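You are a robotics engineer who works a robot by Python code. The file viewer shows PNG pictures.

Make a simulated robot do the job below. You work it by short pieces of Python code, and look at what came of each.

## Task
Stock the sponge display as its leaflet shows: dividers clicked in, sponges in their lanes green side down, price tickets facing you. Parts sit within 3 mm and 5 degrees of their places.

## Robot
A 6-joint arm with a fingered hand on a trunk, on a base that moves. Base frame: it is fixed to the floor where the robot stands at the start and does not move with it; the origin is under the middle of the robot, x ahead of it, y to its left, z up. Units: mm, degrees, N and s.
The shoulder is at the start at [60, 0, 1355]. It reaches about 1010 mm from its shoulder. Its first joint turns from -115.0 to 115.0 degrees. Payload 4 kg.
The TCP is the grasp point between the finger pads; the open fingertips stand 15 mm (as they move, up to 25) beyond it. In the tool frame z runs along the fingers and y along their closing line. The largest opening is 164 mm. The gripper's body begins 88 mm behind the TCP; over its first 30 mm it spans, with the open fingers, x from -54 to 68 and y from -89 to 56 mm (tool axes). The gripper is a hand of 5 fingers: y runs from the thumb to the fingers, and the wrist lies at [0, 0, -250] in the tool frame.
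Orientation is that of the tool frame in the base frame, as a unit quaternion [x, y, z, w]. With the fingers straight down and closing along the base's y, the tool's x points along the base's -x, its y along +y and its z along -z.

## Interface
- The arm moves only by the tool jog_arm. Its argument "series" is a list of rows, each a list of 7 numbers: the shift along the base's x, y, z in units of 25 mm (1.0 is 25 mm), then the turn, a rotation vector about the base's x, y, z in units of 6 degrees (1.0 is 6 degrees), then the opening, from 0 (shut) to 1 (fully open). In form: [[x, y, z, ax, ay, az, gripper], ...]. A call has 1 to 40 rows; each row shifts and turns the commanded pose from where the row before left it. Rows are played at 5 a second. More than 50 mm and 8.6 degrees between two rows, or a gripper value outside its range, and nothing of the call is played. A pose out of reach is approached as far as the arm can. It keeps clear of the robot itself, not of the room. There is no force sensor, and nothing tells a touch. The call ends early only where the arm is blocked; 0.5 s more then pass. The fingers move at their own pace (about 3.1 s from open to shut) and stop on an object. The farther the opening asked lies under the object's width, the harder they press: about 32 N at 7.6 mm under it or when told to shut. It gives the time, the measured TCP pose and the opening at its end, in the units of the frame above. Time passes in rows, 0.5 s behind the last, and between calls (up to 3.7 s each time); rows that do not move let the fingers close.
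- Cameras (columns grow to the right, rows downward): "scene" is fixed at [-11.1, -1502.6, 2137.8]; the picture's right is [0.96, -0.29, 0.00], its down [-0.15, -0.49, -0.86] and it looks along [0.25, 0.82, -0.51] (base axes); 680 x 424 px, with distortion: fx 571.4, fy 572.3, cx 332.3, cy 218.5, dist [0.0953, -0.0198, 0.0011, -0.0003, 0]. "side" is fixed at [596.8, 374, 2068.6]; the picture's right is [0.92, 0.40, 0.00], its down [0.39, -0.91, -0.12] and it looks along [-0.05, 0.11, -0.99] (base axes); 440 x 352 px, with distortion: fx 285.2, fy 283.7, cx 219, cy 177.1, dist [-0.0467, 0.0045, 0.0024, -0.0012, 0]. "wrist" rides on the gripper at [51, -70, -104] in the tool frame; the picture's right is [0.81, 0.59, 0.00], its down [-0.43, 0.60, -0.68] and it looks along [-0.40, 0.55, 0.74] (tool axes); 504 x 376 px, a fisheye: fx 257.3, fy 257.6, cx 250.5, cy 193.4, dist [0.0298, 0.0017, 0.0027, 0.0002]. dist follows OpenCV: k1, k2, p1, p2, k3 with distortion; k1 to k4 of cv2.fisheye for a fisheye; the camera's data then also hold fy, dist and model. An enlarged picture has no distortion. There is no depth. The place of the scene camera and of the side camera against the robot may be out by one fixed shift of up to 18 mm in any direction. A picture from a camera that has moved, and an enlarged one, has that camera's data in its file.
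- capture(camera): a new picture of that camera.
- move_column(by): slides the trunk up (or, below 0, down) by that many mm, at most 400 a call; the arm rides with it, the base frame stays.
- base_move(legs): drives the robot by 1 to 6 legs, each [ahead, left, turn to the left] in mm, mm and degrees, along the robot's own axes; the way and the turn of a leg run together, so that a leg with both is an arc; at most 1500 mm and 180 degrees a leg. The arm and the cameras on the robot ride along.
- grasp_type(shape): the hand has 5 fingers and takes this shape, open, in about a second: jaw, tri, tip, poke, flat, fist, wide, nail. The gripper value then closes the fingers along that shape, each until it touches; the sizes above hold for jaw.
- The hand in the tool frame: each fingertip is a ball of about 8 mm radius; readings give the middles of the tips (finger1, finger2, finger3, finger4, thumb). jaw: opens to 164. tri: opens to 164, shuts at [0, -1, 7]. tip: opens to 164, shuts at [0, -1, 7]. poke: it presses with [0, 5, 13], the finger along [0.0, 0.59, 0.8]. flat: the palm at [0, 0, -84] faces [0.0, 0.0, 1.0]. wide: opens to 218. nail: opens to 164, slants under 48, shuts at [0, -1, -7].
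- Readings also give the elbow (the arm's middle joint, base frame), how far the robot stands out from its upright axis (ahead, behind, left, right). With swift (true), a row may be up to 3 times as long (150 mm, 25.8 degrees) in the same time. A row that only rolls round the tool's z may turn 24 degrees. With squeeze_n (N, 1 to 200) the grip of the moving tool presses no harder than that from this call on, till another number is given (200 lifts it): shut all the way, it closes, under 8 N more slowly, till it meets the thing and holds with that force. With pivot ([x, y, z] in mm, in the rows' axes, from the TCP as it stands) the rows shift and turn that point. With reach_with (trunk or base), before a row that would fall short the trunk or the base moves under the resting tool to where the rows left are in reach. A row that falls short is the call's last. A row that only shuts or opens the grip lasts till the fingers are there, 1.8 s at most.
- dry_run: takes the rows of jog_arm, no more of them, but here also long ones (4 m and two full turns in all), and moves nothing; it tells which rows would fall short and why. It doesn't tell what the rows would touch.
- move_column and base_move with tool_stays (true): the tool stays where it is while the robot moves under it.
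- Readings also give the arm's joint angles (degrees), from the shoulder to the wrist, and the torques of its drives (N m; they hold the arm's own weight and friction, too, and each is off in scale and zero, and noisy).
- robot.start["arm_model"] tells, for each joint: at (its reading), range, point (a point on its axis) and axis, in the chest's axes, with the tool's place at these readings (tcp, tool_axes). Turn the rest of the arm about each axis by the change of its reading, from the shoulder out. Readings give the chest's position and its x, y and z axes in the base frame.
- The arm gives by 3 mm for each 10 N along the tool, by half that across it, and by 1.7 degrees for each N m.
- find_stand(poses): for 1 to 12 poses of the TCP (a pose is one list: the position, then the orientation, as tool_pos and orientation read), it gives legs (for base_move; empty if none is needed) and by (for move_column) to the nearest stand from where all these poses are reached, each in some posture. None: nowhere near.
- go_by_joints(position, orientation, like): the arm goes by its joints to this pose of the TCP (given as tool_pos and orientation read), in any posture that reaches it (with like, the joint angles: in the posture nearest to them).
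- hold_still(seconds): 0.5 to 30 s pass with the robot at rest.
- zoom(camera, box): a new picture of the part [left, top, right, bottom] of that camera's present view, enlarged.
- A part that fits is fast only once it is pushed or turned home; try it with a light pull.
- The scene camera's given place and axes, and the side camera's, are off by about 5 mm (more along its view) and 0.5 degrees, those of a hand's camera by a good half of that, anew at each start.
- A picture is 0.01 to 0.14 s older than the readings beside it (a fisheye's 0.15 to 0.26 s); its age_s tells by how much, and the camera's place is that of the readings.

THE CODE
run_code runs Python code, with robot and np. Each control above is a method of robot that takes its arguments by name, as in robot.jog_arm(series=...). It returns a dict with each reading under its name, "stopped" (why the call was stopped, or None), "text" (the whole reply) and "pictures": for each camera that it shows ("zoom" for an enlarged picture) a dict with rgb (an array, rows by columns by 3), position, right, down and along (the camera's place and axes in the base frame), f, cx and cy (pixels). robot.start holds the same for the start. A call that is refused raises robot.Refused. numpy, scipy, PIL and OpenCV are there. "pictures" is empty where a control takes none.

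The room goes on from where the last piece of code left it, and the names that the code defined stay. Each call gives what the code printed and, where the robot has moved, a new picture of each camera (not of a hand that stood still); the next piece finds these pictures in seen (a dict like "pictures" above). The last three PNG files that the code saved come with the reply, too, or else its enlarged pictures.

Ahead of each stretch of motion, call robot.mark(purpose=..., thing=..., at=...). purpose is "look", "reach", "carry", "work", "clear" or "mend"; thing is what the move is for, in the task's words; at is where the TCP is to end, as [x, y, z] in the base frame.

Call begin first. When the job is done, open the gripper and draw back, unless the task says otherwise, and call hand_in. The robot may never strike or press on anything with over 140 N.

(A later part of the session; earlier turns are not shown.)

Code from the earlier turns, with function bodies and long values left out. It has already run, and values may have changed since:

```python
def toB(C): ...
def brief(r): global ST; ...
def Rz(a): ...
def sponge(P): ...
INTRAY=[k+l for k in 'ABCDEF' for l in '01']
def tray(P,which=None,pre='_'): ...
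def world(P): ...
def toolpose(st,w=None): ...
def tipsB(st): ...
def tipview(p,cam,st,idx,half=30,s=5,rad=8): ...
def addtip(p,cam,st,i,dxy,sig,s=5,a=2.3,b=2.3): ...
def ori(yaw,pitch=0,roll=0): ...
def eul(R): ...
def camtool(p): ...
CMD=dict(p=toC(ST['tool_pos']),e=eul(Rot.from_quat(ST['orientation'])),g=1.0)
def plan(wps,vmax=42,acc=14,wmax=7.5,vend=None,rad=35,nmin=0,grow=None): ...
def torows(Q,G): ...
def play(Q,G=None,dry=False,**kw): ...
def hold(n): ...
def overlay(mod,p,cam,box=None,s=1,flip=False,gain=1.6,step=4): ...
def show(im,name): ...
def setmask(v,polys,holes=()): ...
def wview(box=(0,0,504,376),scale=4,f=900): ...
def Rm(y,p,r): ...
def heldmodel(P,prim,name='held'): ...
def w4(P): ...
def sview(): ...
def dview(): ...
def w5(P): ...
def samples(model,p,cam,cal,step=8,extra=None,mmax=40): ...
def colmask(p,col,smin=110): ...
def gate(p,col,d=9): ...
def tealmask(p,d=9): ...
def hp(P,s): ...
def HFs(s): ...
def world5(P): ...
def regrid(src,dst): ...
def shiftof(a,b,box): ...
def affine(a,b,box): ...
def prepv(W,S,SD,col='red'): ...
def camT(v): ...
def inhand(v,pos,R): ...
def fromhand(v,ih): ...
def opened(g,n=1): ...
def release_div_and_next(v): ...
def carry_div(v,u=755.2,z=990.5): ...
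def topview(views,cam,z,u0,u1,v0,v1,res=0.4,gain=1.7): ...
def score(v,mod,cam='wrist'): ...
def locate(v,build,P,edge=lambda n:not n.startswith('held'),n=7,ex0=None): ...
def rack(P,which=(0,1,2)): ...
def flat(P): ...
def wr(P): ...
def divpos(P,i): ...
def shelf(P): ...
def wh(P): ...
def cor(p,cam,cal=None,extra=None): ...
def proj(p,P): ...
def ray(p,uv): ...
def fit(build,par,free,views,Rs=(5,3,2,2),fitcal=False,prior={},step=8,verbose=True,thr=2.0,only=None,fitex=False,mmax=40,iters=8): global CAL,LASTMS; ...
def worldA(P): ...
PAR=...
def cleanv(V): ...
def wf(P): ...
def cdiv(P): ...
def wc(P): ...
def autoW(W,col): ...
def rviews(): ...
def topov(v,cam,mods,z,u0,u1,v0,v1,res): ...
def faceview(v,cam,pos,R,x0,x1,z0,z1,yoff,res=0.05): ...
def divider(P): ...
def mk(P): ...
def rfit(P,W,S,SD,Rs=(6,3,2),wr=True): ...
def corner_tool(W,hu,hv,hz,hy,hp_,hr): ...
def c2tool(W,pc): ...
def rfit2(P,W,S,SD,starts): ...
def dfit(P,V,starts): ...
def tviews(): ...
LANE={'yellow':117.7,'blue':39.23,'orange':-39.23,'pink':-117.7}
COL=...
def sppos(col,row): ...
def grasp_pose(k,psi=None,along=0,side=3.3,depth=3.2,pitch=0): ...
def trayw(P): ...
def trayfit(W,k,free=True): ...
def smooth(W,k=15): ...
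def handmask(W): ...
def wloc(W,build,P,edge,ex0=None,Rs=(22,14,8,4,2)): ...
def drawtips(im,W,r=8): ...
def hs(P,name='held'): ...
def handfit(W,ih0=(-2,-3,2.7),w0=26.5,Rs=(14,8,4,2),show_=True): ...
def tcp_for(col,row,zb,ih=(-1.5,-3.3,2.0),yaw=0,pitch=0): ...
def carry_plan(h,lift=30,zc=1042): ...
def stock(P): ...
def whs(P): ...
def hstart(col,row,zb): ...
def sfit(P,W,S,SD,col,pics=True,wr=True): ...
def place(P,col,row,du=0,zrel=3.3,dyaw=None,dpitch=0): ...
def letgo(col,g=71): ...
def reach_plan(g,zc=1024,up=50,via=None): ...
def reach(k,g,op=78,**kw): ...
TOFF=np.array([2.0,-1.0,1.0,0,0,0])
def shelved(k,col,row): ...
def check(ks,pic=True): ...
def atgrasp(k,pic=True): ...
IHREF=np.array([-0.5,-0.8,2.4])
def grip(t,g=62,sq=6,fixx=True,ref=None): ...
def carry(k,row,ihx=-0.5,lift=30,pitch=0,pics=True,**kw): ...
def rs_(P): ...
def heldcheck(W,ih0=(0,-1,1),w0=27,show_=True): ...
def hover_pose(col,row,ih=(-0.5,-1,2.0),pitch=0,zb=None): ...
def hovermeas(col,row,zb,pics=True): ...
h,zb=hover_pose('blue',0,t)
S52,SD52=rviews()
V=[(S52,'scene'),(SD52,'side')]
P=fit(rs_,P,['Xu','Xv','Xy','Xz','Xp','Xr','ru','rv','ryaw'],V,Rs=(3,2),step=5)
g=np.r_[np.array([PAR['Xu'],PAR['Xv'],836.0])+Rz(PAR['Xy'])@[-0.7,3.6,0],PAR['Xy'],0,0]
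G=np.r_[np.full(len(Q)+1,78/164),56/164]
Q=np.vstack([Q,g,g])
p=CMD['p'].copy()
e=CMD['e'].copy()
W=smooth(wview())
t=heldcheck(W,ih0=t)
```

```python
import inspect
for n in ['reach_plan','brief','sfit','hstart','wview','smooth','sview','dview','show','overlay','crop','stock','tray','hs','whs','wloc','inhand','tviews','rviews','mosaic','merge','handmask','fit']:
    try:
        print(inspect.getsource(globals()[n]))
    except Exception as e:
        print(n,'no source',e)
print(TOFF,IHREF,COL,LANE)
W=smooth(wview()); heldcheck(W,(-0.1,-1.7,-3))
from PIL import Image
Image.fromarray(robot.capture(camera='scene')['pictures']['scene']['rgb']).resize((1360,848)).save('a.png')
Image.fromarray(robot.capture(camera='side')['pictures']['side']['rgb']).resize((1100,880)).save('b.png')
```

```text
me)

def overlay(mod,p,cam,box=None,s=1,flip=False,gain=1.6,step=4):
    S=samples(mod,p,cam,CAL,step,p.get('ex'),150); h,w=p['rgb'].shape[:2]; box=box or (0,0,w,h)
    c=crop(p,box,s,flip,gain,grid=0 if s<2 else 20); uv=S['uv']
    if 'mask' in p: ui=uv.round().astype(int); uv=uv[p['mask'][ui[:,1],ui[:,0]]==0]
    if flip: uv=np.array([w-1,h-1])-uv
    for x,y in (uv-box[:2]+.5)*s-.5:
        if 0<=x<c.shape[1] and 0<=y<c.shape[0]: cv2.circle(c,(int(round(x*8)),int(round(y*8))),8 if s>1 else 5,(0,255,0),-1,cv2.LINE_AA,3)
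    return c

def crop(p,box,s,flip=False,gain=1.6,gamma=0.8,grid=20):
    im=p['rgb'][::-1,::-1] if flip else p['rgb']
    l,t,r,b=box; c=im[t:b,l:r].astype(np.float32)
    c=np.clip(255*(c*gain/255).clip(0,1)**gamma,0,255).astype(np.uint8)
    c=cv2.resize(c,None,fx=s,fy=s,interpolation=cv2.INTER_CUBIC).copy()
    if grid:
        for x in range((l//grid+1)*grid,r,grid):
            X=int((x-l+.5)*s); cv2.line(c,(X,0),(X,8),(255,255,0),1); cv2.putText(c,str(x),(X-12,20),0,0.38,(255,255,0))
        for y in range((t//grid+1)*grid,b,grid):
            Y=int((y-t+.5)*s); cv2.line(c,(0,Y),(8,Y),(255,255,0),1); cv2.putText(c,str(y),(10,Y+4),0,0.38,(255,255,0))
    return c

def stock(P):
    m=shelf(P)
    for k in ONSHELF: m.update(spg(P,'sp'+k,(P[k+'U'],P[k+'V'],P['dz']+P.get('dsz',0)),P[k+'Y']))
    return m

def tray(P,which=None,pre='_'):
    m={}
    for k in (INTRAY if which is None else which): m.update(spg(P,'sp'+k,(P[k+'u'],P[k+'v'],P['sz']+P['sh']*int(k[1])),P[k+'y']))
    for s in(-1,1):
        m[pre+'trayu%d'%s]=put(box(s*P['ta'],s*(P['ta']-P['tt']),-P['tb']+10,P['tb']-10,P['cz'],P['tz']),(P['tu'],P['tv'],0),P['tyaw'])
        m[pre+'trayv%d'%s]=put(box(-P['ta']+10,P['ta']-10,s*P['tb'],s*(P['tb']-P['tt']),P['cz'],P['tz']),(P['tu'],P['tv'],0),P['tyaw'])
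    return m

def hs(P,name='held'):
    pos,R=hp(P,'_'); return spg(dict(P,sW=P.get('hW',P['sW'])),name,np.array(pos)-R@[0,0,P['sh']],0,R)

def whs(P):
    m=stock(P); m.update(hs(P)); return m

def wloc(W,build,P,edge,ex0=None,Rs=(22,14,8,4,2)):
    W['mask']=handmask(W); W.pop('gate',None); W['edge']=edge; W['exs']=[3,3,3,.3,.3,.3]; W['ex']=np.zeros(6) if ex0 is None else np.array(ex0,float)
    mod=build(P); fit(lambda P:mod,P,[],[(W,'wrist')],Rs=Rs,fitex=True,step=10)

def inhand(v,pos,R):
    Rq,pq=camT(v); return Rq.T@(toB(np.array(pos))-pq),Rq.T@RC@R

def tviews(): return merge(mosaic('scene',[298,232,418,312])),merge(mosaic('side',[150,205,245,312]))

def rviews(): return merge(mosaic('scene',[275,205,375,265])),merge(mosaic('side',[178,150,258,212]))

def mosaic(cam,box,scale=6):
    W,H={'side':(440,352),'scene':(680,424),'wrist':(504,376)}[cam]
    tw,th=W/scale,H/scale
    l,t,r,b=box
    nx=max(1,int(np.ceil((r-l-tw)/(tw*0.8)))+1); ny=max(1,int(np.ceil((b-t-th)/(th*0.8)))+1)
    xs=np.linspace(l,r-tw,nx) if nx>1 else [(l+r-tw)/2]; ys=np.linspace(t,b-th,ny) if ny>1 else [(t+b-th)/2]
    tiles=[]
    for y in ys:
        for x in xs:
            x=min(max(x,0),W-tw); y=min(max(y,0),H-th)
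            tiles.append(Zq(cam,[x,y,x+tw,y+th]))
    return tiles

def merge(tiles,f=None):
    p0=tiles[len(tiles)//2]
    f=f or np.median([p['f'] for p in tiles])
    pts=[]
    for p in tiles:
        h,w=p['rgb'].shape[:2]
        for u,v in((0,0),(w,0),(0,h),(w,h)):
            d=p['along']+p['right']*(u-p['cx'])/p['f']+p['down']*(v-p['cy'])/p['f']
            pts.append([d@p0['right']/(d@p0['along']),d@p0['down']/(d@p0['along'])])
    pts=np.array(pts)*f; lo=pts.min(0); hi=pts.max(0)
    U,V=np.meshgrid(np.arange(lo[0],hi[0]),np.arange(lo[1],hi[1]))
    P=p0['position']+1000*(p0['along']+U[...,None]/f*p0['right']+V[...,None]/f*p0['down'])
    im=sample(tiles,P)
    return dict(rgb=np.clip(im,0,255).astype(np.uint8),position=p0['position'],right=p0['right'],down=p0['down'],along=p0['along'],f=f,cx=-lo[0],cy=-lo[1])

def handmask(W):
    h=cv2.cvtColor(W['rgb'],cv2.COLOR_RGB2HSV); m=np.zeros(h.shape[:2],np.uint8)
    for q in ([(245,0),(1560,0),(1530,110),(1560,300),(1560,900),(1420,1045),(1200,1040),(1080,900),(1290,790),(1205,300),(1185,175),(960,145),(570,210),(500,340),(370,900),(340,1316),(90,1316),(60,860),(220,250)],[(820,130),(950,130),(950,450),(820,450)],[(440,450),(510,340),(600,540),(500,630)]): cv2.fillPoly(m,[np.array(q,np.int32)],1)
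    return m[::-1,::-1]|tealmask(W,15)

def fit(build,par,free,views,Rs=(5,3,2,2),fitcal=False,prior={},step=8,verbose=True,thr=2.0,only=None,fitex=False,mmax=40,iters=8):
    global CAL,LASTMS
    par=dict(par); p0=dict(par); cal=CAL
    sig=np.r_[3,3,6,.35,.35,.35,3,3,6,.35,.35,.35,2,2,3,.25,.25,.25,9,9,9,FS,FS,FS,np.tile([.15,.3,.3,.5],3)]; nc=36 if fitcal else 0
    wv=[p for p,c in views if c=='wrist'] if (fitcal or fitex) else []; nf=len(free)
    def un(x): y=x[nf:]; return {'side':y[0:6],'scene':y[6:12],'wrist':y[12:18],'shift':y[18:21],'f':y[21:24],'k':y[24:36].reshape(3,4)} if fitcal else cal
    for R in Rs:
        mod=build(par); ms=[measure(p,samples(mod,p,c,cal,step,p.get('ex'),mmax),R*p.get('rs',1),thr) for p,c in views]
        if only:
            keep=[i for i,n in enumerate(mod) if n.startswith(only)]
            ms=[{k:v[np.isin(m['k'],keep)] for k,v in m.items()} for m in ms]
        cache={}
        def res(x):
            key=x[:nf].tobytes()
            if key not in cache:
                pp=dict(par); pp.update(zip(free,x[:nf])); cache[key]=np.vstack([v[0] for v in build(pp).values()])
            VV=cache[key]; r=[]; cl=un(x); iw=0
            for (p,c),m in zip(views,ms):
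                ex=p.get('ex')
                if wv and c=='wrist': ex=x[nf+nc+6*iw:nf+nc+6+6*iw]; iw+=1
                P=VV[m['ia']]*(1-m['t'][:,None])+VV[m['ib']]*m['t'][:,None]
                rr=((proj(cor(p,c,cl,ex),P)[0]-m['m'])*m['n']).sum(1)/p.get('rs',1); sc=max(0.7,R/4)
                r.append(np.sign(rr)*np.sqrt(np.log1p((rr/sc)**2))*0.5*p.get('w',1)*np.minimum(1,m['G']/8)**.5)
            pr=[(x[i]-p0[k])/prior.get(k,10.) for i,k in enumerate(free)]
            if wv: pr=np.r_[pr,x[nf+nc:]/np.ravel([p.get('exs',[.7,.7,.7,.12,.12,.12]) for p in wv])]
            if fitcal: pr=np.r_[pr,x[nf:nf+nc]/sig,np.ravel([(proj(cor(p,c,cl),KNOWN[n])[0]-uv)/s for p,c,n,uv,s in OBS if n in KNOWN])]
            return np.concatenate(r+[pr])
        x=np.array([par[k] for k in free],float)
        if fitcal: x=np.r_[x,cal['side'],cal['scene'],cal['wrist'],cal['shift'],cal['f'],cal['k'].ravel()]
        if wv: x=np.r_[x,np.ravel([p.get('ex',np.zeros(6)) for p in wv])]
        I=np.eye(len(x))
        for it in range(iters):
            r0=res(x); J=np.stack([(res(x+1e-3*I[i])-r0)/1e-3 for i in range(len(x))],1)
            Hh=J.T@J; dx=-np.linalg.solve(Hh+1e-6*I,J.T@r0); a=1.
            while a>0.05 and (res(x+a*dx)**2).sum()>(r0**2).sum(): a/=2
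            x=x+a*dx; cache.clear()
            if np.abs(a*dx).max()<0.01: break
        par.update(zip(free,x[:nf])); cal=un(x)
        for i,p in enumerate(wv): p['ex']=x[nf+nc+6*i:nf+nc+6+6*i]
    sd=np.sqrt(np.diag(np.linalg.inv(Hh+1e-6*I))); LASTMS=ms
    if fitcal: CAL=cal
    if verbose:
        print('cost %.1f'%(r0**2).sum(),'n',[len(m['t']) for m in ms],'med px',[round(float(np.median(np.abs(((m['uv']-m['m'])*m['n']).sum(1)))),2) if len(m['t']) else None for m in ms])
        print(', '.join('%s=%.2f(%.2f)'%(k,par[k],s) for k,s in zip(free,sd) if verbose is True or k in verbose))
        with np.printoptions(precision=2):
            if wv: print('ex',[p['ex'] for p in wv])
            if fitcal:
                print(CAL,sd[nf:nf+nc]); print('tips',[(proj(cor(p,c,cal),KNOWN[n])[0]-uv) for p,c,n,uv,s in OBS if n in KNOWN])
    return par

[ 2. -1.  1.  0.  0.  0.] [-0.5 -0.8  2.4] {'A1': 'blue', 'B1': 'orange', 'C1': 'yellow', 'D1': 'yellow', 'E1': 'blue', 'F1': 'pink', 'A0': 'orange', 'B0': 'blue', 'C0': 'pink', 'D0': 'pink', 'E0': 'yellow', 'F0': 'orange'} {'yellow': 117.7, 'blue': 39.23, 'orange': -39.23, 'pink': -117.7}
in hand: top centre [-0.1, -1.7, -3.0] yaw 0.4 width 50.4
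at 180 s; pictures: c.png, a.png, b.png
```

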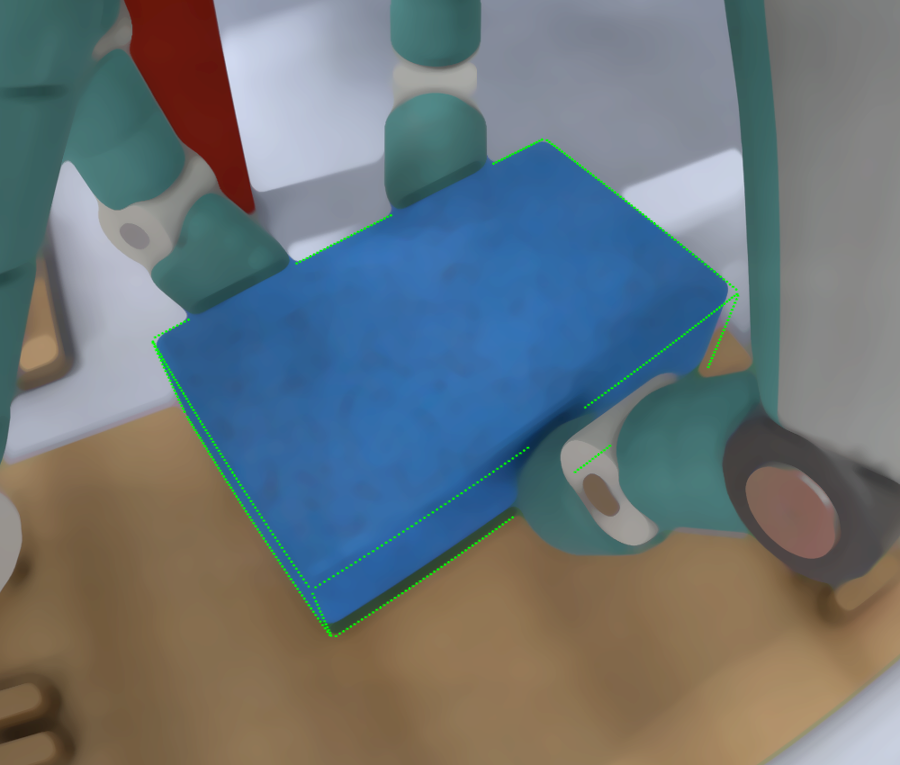

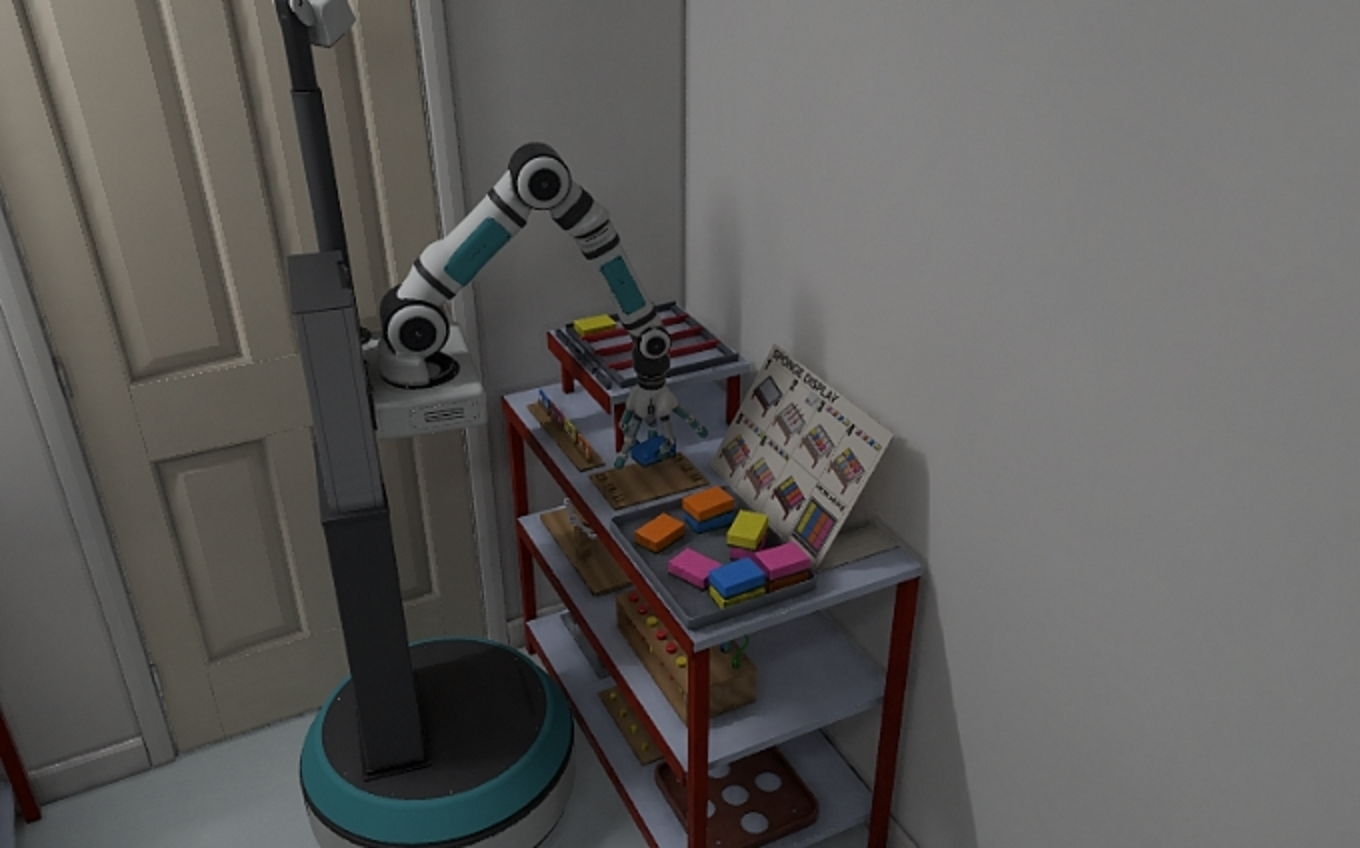

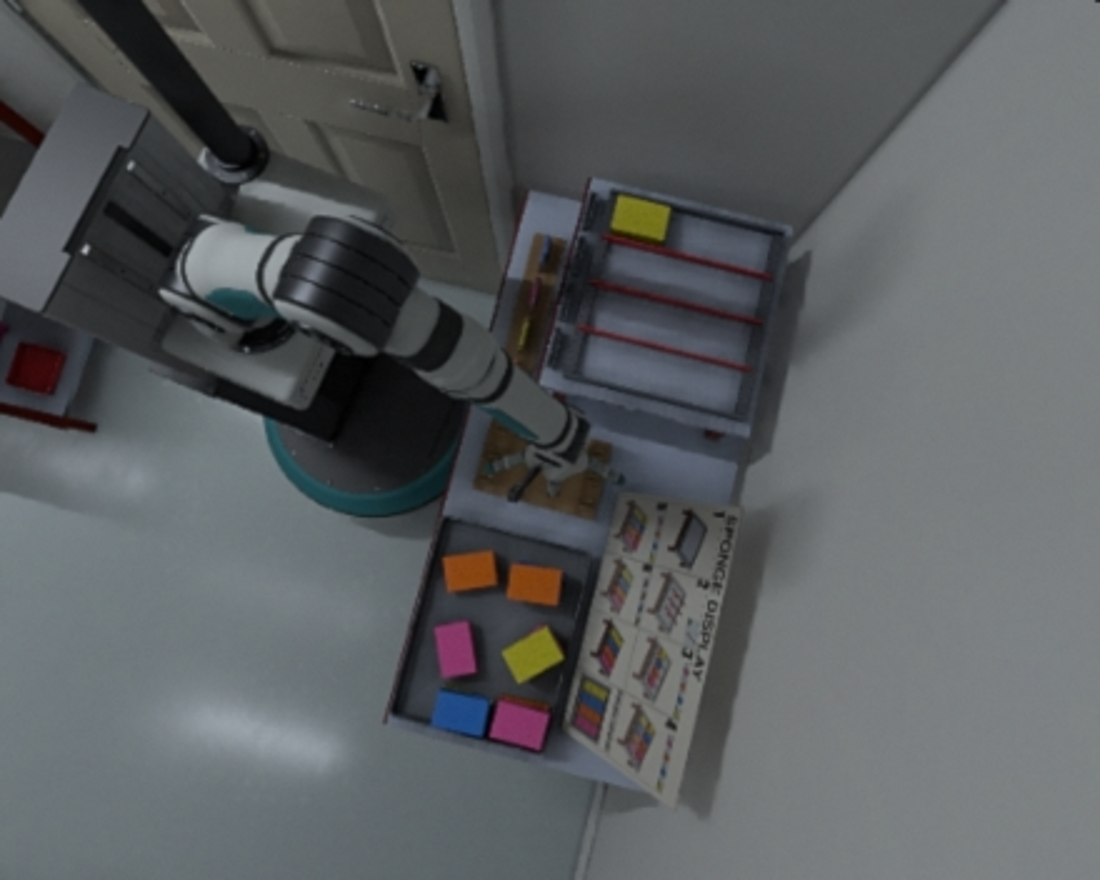

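```python
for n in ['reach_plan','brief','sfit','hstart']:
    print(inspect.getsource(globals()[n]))
t=np.array([-0.1,-1.7,-3.0])
h,zb=hover_pose('blue',0,t); print(h,zb)
Q=plan([(628,392,1040,4,0,0),np.r_[h[:2],1040,h[3:]],h],vmax=32,acc=7,vend=6,rad=[55,24])
print(np.round(Q,1))
robot.mark(purpose='carry',thing='blue sponge',at=toB(h[:3]).tolist())
r=play(np.vstack([Q,Q[-1]]))
P=hovermeas('blue',0,zb)
```

```text
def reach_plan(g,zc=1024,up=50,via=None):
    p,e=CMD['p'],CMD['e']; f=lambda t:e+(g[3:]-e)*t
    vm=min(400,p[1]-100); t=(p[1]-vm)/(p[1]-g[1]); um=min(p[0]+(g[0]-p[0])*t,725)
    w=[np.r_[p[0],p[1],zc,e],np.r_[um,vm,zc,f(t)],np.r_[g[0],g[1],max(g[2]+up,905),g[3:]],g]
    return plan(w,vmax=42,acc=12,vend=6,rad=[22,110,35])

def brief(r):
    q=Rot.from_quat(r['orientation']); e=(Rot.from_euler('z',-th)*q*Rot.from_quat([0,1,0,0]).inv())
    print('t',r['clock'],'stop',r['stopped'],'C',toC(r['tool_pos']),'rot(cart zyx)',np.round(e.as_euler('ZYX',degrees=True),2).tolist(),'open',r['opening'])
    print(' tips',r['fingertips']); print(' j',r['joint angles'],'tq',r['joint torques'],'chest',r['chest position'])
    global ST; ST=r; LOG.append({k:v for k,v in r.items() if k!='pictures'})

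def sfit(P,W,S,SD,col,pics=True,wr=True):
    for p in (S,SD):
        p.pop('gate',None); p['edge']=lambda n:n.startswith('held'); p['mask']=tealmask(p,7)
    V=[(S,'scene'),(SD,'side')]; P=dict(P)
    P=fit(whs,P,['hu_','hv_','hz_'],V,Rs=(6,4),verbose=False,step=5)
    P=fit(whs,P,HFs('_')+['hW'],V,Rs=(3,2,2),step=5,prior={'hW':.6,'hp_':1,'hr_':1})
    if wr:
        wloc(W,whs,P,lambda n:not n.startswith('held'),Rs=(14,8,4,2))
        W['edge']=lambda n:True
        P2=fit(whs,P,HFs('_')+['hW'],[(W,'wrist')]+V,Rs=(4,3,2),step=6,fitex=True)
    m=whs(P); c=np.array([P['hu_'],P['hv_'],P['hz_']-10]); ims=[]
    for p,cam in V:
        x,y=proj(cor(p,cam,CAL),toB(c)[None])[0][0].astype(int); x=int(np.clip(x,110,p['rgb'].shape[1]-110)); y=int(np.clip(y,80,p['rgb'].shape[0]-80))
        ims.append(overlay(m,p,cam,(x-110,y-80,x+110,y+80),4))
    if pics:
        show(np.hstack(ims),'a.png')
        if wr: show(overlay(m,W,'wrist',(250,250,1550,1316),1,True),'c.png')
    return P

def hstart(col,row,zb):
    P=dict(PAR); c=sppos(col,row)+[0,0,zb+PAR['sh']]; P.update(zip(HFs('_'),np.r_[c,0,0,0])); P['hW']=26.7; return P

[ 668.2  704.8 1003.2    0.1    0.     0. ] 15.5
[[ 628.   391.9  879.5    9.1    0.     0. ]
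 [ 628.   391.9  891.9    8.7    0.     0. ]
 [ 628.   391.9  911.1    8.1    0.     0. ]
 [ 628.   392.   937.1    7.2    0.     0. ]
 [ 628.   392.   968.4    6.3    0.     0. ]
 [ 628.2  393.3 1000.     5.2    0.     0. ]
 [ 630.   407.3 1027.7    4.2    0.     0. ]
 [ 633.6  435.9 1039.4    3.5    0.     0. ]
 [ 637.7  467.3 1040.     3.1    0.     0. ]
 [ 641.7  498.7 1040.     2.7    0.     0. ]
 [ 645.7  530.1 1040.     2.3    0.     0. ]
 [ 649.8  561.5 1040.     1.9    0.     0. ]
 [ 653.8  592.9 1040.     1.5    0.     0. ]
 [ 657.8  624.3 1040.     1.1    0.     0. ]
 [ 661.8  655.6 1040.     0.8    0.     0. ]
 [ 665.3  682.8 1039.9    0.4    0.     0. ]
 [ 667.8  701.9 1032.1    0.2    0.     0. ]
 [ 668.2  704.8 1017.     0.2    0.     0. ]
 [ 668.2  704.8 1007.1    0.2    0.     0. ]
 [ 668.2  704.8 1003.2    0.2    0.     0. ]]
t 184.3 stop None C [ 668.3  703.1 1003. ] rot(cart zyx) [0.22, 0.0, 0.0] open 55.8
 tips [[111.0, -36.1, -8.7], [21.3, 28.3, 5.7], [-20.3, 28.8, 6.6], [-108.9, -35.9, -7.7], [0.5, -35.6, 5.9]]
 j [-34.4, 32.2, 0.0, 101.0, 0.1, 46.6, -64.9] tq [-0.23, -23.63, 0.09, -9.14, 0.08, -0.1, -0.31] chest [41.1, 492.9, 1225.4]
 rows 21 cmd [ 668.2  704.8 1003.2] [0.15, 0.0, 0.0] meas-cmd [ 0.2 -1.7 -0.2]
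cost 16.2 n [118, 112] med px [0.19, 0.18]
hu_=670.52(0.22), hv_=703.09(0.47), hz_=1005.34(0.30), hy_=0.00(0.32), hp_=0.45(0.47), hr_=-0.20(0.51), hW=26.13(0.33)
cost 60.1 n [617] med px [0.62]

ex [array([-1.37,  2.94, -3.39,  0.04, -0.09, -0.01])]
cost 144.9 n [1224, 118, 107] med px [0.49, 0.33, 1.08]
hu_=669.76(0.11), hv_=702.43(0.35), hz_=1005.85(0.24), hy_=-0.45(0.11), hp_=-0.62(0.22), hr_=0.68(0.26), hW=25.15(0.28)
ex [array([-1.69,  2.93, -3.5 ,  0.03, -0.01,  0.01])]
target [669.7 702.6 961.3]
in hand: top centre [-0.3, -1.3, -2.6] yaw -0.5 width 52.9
at 184 s; pictures: scene, wrist, side, a.png, c.png
```

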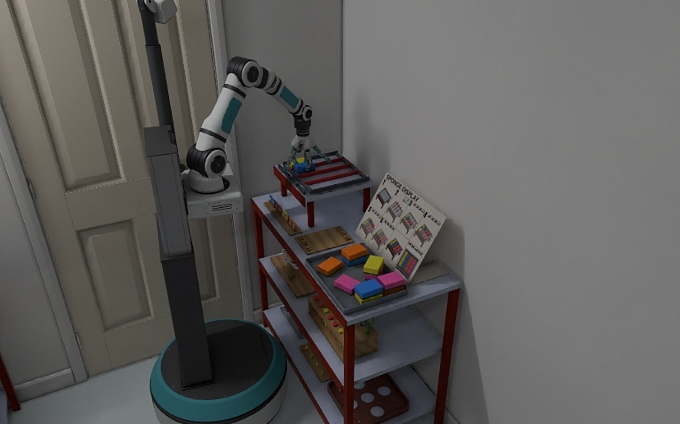

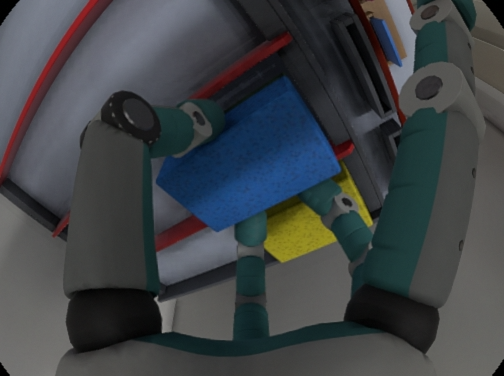

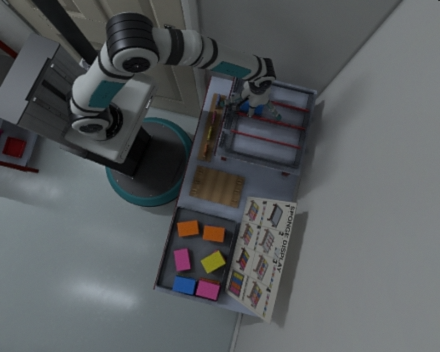

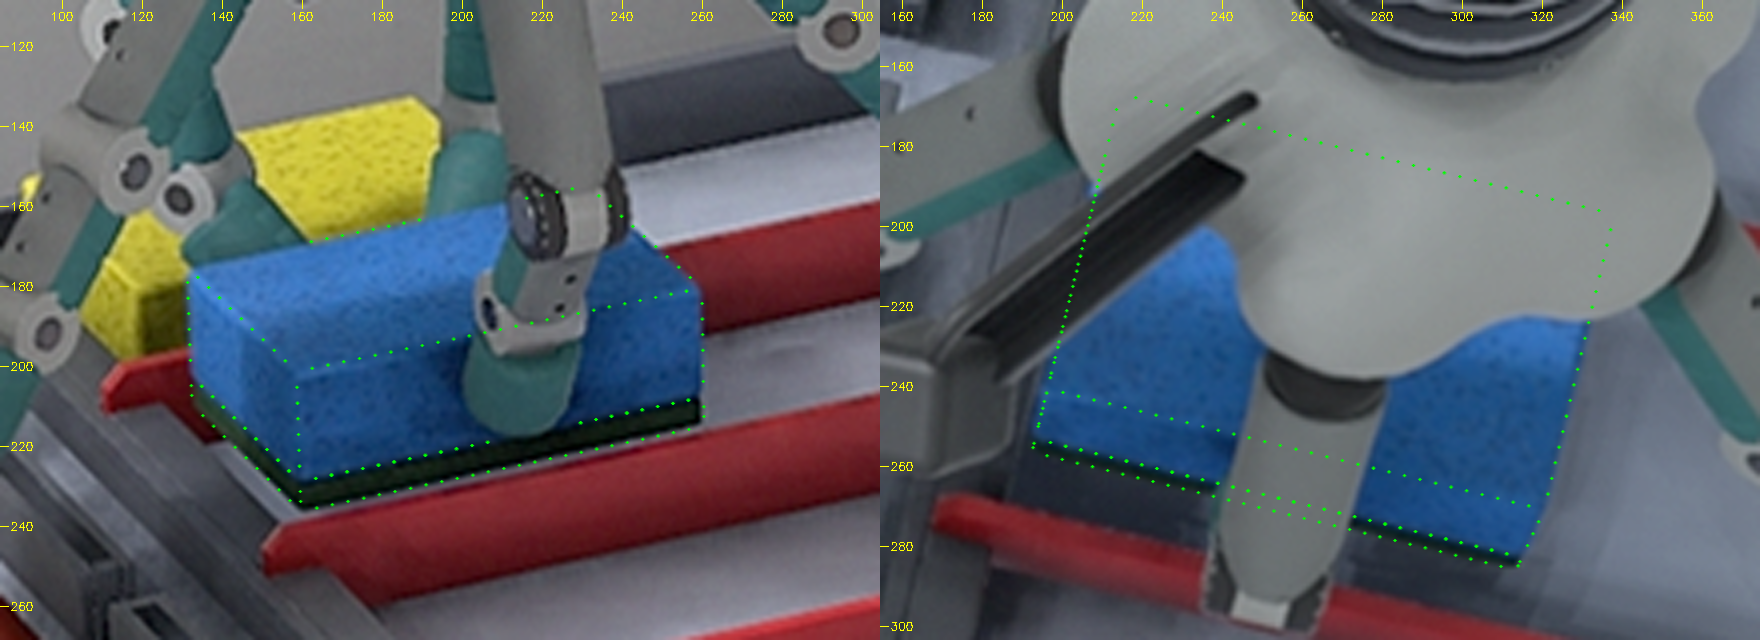

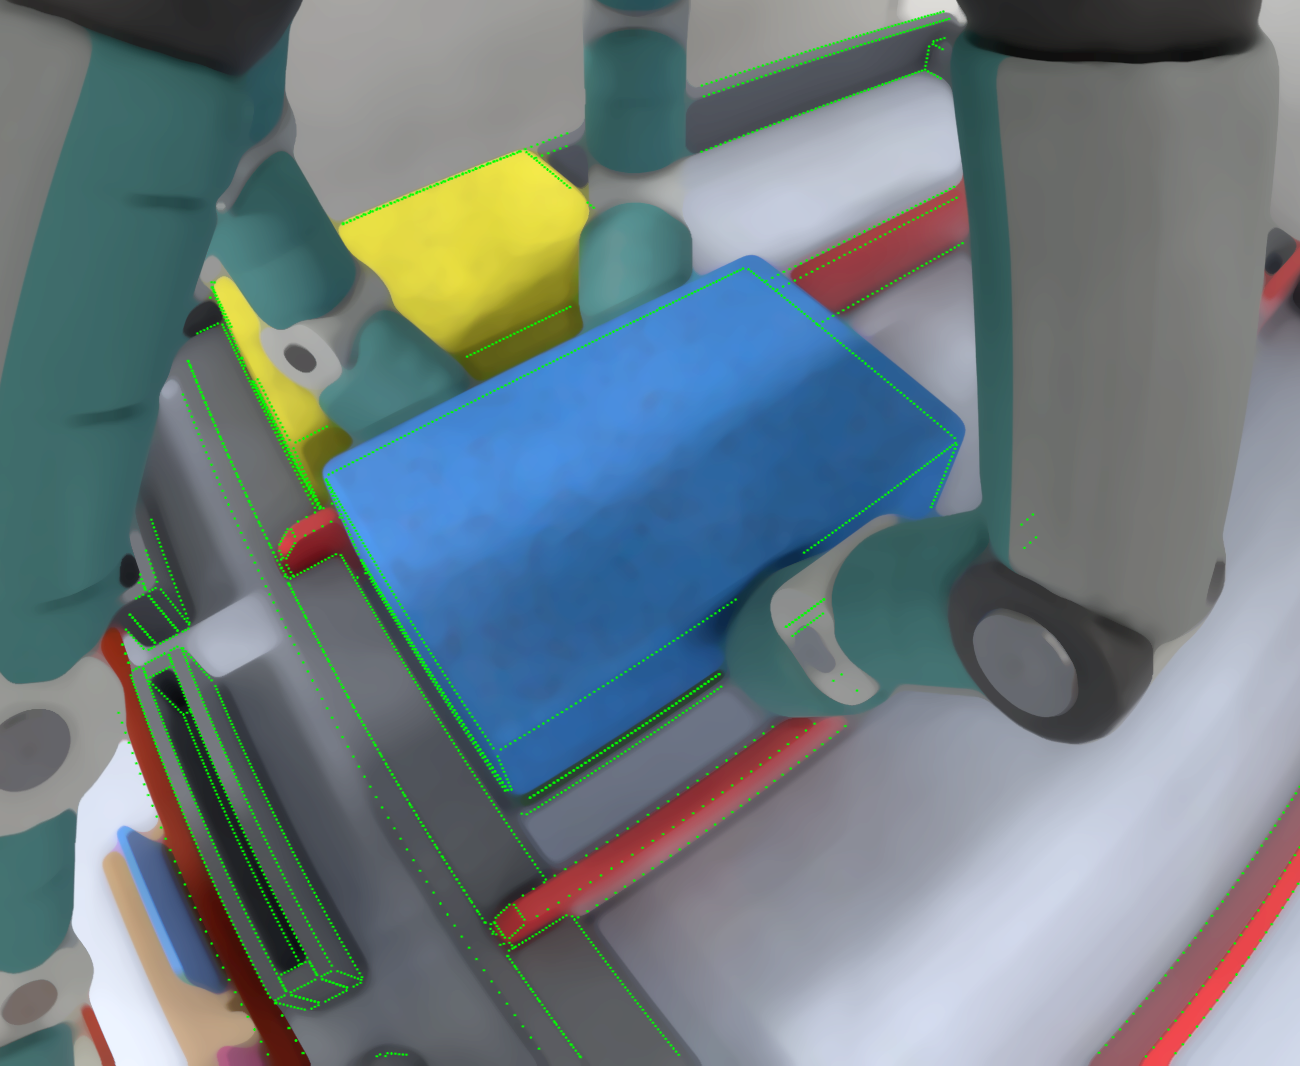

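```python
def place2(P,col,row,zc=996.3,du=0,dv=0,dyaw=None,n=None):
    R=Rm(P['hy_'],P['hp_'],P['hr_']); mid=np.array([P['hu_'],P['hv_'],P['hz_']])-R@[0,0,PAR['sh']*.6]
    t=sppos(col,row)+[du,dv,0]; d=t-mid; d[2]=zc-CMD['p'][2]
    dy=PAR['dyaw']-P['hy_'] if dyaw is None else dyaw
    a=np.r_[CMD['p'],CMD['e']]; b=a+np.r_[d,dy,0,0]; print('correction',np.round(d,1),round(dy,2),'drop',round(P['hz_']+d[2]-PAR['sh']-PAR['dz'],1))
    if abs(d[2])<10: s=np.array([.15,.65,1.]); l=np.array([.8,1,1])
    elif abs(d[2])<16: s=np.array([.06,.35,.78,1.]); l=np.array([.7,1,1,1])
    else: s=np.array([.02,.12,.4,.7,.92,1.]); l=np.array([.7,1,1,1,1,1])
    Q=a+(b-a)*l[:,None]; Q[:,2]=a[2]+d[2]*s
    robot.mark(purpose='carry',thing=col+' sponge',at=toB(b[:3]).tolist())
    return play(Q)
r=place2(P,'blue',0,du=0.3)
r=letgo('blue')
INTRAY.append('A1'); shelved('A1','blue',0)
S,SD=check(['A1'])
```

```text
correction [-0.4 -0.4 -6.9] -0.18 drop 8.2
t 185.2 stop None C [668.  700.8 996.8] rot(cart zyx) [0.22, 0.0, 0.0] open 55.8
 tips [[111.0, -36.1, -8.7], [21.3, 28.3, 5.7], [-20.3, 28.8, 6.6], [-108.9, -35.9, -7.7], [0.5, -35.6, 5.9]]
 j [-34.3, 32.7, 0.0, 101.3, 0.1, 45.9, -65.0] tq [0.51, -23.28, 0.26, -8.98, 0.06, -0.11, -0.38] chest [41.1, 492.9, 1225.5]
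 rows 3 cmd [667.7 704.4 996.3] [-0.03, 0.0, 0.0] meas-cmd [ 0.3 -3.7  0.5]
t 186.6 stop None C [667.8 701.2 996.8] rot(cart zyx) [-0.24, 0.0, 0.0] open 71.2
 tips [[111.9, -36.6, -10.6], [24.4, 34.5, 6.2], [-25.5, 35.3, 6.4], [-108.3, -34.5, -8.2], [0.3, -43.0, 4.6]]
 j [-34.4, 32.8, 0.0, 101.2, 0.1, 45.9, -64.4] tq [0.51, -22.94, 0.2, -9.24, 0.1, -0.07, -0.39] chest [41.0, 492.9, 1225.5]
 rows 1 cmd [667.7 704.4 996.3] [-0.03, 0.0, 0.0] meas-cmd [ 0.  -3.2  0.5]
A1 ('blue', 0) du -0.3 dv -1.1 dyaw 0.1
at 187 s; pictures: scene, wrist, side, b.png
```

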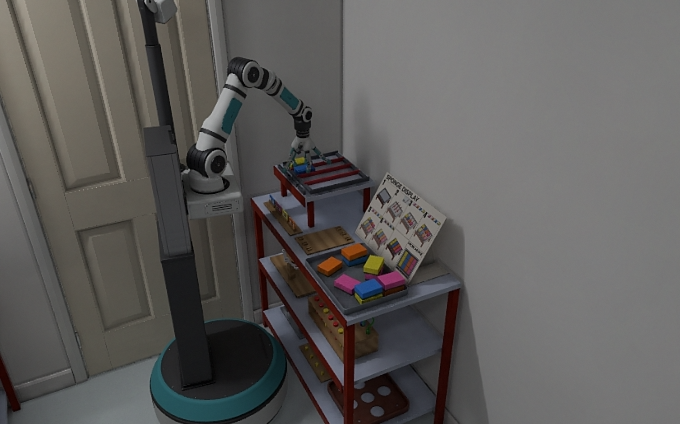

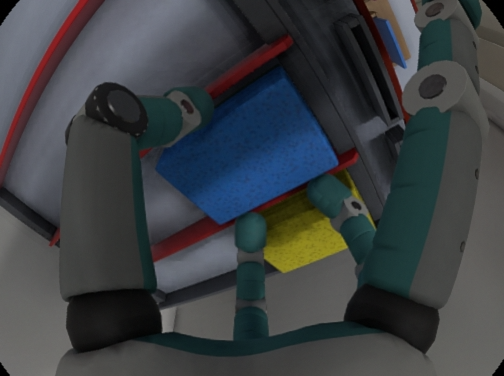

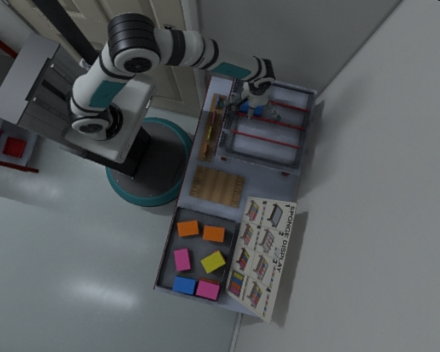

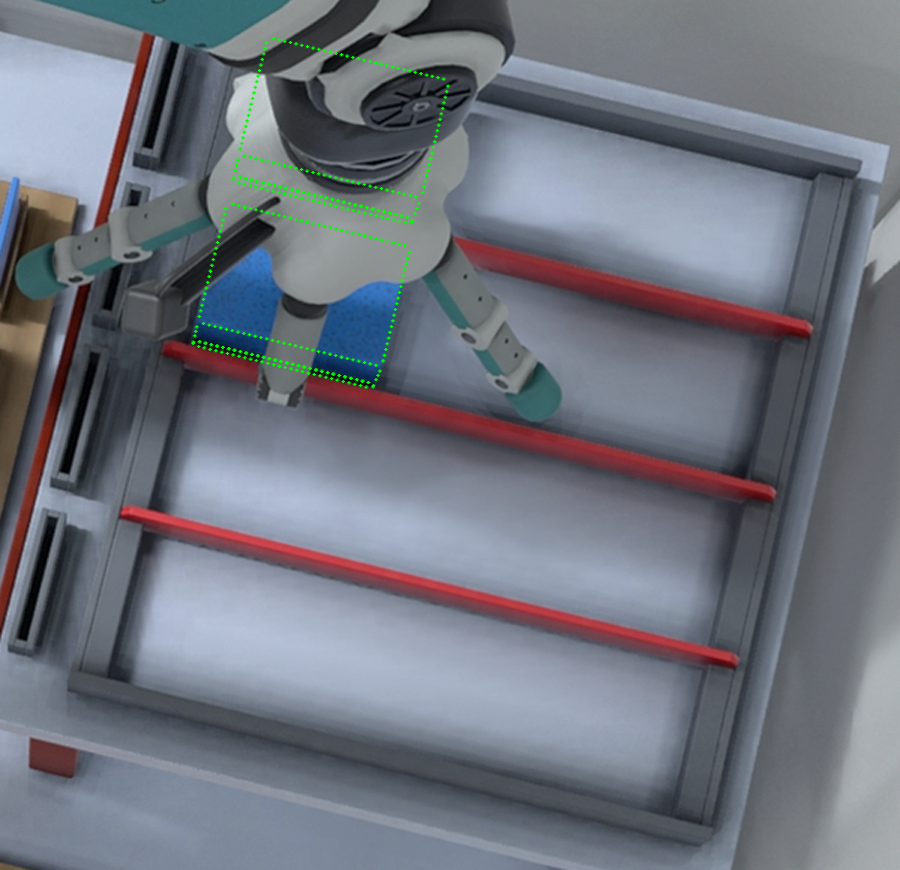

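```python
def retray(keys=None,pic=True):
    S,SD=tviews()
    for p in (S,SD): p['edge']=lambda n:n.startswith('sp'); p['mask']=tealmask(p,7)
    keys=keys or INTRAY
    P=fit(tray,PAR,[k+a for k in keys for a in 'uvy'],[(S,'scene'),(SD,'side')],Rs=(4,3,2),step=5,verbose=False,prior={k+a:(3 if a!='y' else 2) for k in keys for a in 'uvy'})
    for k in keys:
        print(k,COL[k],[round(P[k+a],1) for a in 'uvy'],'d',[round(P[k+a]-PAR[k+a],1) for a in 'uvy']); PAR.update({k+a:P[k+a] for a in 'uvy'})
    if pic: show(overlay(tray(PAR),SD,'side',None,1.5),'b.png')
    return S,SD
S,SD=retray()
print({k:round(PAR[k],1) for k in ['sL','sW','sh','sz','tu','tv','ta','tb','tt','tz','tyaw'] if k in PAR})
def tipsat(g,op,idz=-11):
    r=(op+16)/2; T=np.array([[0,-r,6.5],[.59*r,.81*r,6.5],[-.59*r,.81*r,6.5],[112,-36,idz],[-112,-36,idz]])
    return g[:3]+(T*[-1,1,-1])@Rm(*g[3:]).T
def boxd(p,c,y,hl,hw,z0,z1):
    q=Rz(y).T@(p-np.r_[c,0]); d=np.array([abs(q[0])-hl,abs(q[1])-hw,max(q[2]-z1,z0-q[2])]); return np.linalg.norm(np.maximum(d,0))+min(d.max(),0)
def clear(g,k,op=78,idz=-11):
    g=np.array(g,float)-TOFF; out=[]
    for nm,p in zip(['thumb','f+','f-','idle+','idle-'],tipsat(g,op,idz)):
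        ds={j:boxd(p,(PAR[j+'u'],PAR[j+'v']),PAR[j+'y'],PAR['sL'],PAR['sW'],PAR['sz']+29*int(j[1]),PAR['sz']+29*(int(j[1])+1))-8 for j in INTRAY}
        q=Rz(PAR['tyaw']).T@(p-[PAR['tu'],PAR['tv'],0]); tt=PAR['tt']
        for n2,c,hl,hw in (('wu+',(PAR['ta']-tt/2,0),tt/2,PAR['tb']),('wu-',(-PAR['ta']+tt/2,0),tt/2,PAR['tb']),('wv+',(0,PAR['tb']-tt/2),PAR['ta'],tt/2),('wv-',(0,-PAR['tb']+tt/2),PAR['ta'],tt/2)):
            ds[n2]=boxd(q,c,0,hl,hw,802,PAR['tz'])-8
        n=np.array([265,-149.]); n/=np.linalg.norm(n)
        ds['leaflet']=np.hypot(max(0,-(np.array([p[0]-752,p[2]-802])@n)),max(0,-60-p[1],p[1]-362))-8
        s=sorted(ds.items(),key=lambda x:x[1])[:3]; print('  ',nm,np.round(p,0),[(a,round(b,1)) for a,b in s])
g=grasp_pose('B1',depth=8.7,side=4.3)+TOFF; print(g); clear(g,'B1')
```

```text
A0 orange [np.float64(533.4), np.float64(165.5), np.float64(21.8)] d [np.float64(-0.2), np.float64(-0.1), np.float64(-0.2)]
B0 blue [np.float64(649.1), np.float64(173.6), np.float64(-1.5)] d [np.float64(-2.9), np.float64(0.5), np.float64(0.7)]
B1 orange [np.float64(650.2), np.float64(173.0), np.float64(5.6)] d [np.float64(-1.9), np.float64(2.4), np.float64(0.8)]
C0 pink [np.float64(542.3), np.float64(33.5), np.float64(113.6)] d [np.float64(0.3), np.float64(0.4), np.float64(-0.0)]
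D0 pink [np.float64(671.6), np.float64(58.8), np.float64(49.6)] d [np.float64(0.1), np.float64(0.1), np.float64(0.0)]
D1 yellow [np.float64(670.1), np.float64(60.1), np.float64(42.6)] d [np.float64(-0.1), np.float64(-0.0), np.float64(-0.1)]
E0 yellow [np.float64(577.6), np.float64(-63.2), np.float64(-4.2)] d [np.float64(-0.6), np.float64(0.7), np.float64(-0.4)]
E1 blue [np.float64(578.2), np.float64(-64.6), np.float64(1.9)] d [np.float64(-0.0), np.float64(-2.1), np.float64(-0.3)]
F0 orange [np.float64(676.1), np.float64(-51.3), np.float64(2.3)] d [np.float64(0.3), np.float64(0.0), np.float64(0.0)]
F1 pink [np.float64(675.8), np.float64(-53.5), np.float64(-1.5)] d [np.float64(0.1), np.float64(-0.0), np.float64(-0.0)]
{'sL': np.float64(42.0), 'sW': np.float64(28.6), 'sh': np.float64(29.0), 'sz': np.float64(806.9), 'tu': 594, 'tv': 66, 'ta': 137, 'tb': 174, 'tt': 4, 'tz': 832, 'tyaw': 0}
[651.8 176.3 863.7   5.6   0.    0. ]
   thumb [654. 130. 856.] [('B1', np.float64(6.1)), ('B0', np.float64(16.8)), ('D1', np.float64(25.8))]
   f+ [618. 212. 856.] [('B1', np.float64(5.8)), ('B0', np.float64(14.4)), ('wv+', np.float64(25.8))]
   f- [674. 218. 856.] [('B1', np.float64(5.8)), ('B0', np.float64(18.0)), ('wv+', np.float64(22.2))]
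   idle+ [542. 130. 874.] [('A0', np.float64(30.4)), ('C0', np.float64(53.2)), ('B1', np.float64(62.6))]
   idle- [765. 152. 874.] [('leaflet', np.float64(16.0)), ('wu+', np.float64(45.6)), ('B1', np.float64(62.6))]
at 187 s; pictures: b.png
```

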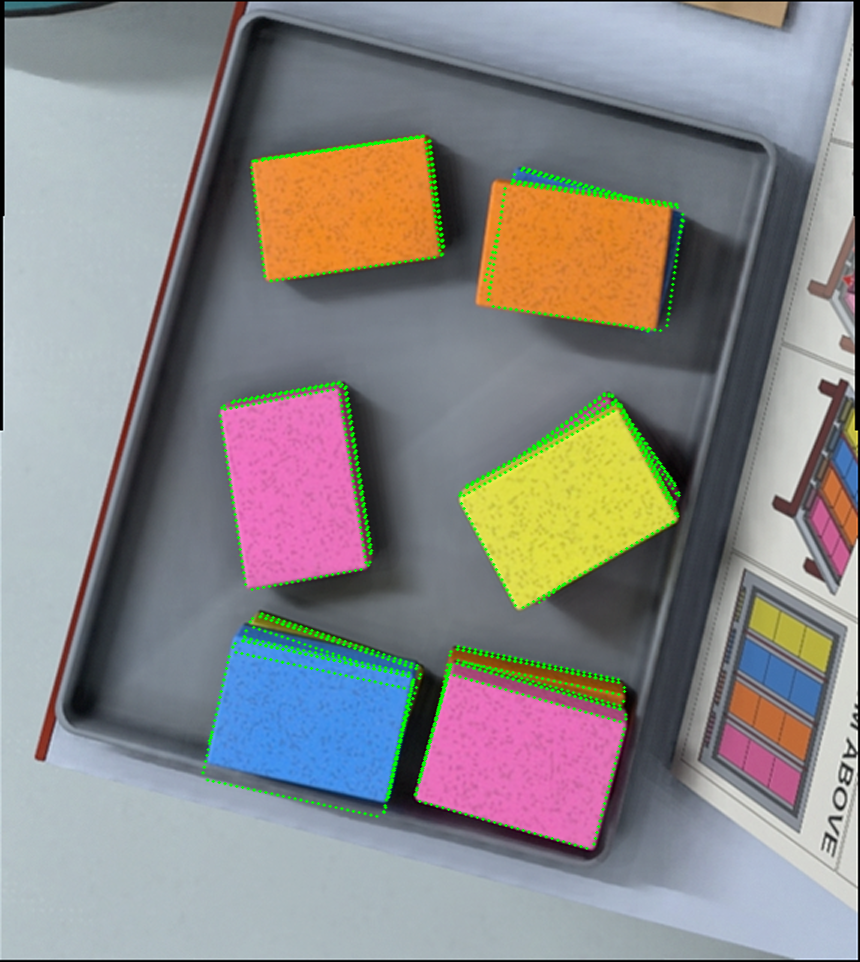

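```python
PAR['B1u']-=5; PAR['E1v']+=7.5
S,SD=retray()
show(overlay(tray(PAR),S,'scene',None,1.8),'a.png')
```

```text
A0 orange [np.float64(533.4), np.float64(165.5), np.float64(21.9)] d [np.float64(-0.0), np.float64(-0.0), np.float64(0.0)]
B0 blue [np.float64(649.2), np.float64(173.6), np.float64(-1.5)] d [np.float64(0.0), np.float64(0.0), np.float64(-0.0)]
B1 orange [np.float64(644.9), np.float64(172.5), np.float64(5.8)] d [np.float64(-0.3), np.float64(-0.4), np.float64(0.2)]
C0 pink [np.float64(542.4), np.float64(33.5), np.float64(113.7)] d [np.float64(0.0), np.float64(-0.0), np.float64(0.0)]
D0 pink [np.float64(671.6), np.float64(58.8), np.float64(49.6)] d [np.float64(-0.0), np.float64(0.0), np.float64(0.0)]
D1 yellow [np.float64(670.1), np.float64(60.1), np.float64(42.6)] d [np.float64(0.0), np.float64(0.0), np.float64(-0.0)]
E0 yellow [np.float64(577.8), np.float64(-61.8), np.float64(-4.3)] d [np.float64(0.2), np.float64(1.4), np.float64(-0.1)]
E1 blue [np.float64(578.0), np.float64(-58.0), np.float64(1.8)] d [np.float64(-0.2), np.float64(-0.9), np.float64(-0.1)]
F0 orange [np.float64(676.1), np.float64(-51.3), np.float64(2.3)] d [np.float64(-0.0), np.float64(-0.0), np.float64(0.0)]
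F1 pink [np.float64(675.8), np.float64(-53.5), np.float64(-1.5)] d [np.float64(0.0), np.float64(0.0), np.float64(-0.0)]
at 187 s; pictures: b.png, a.png
```

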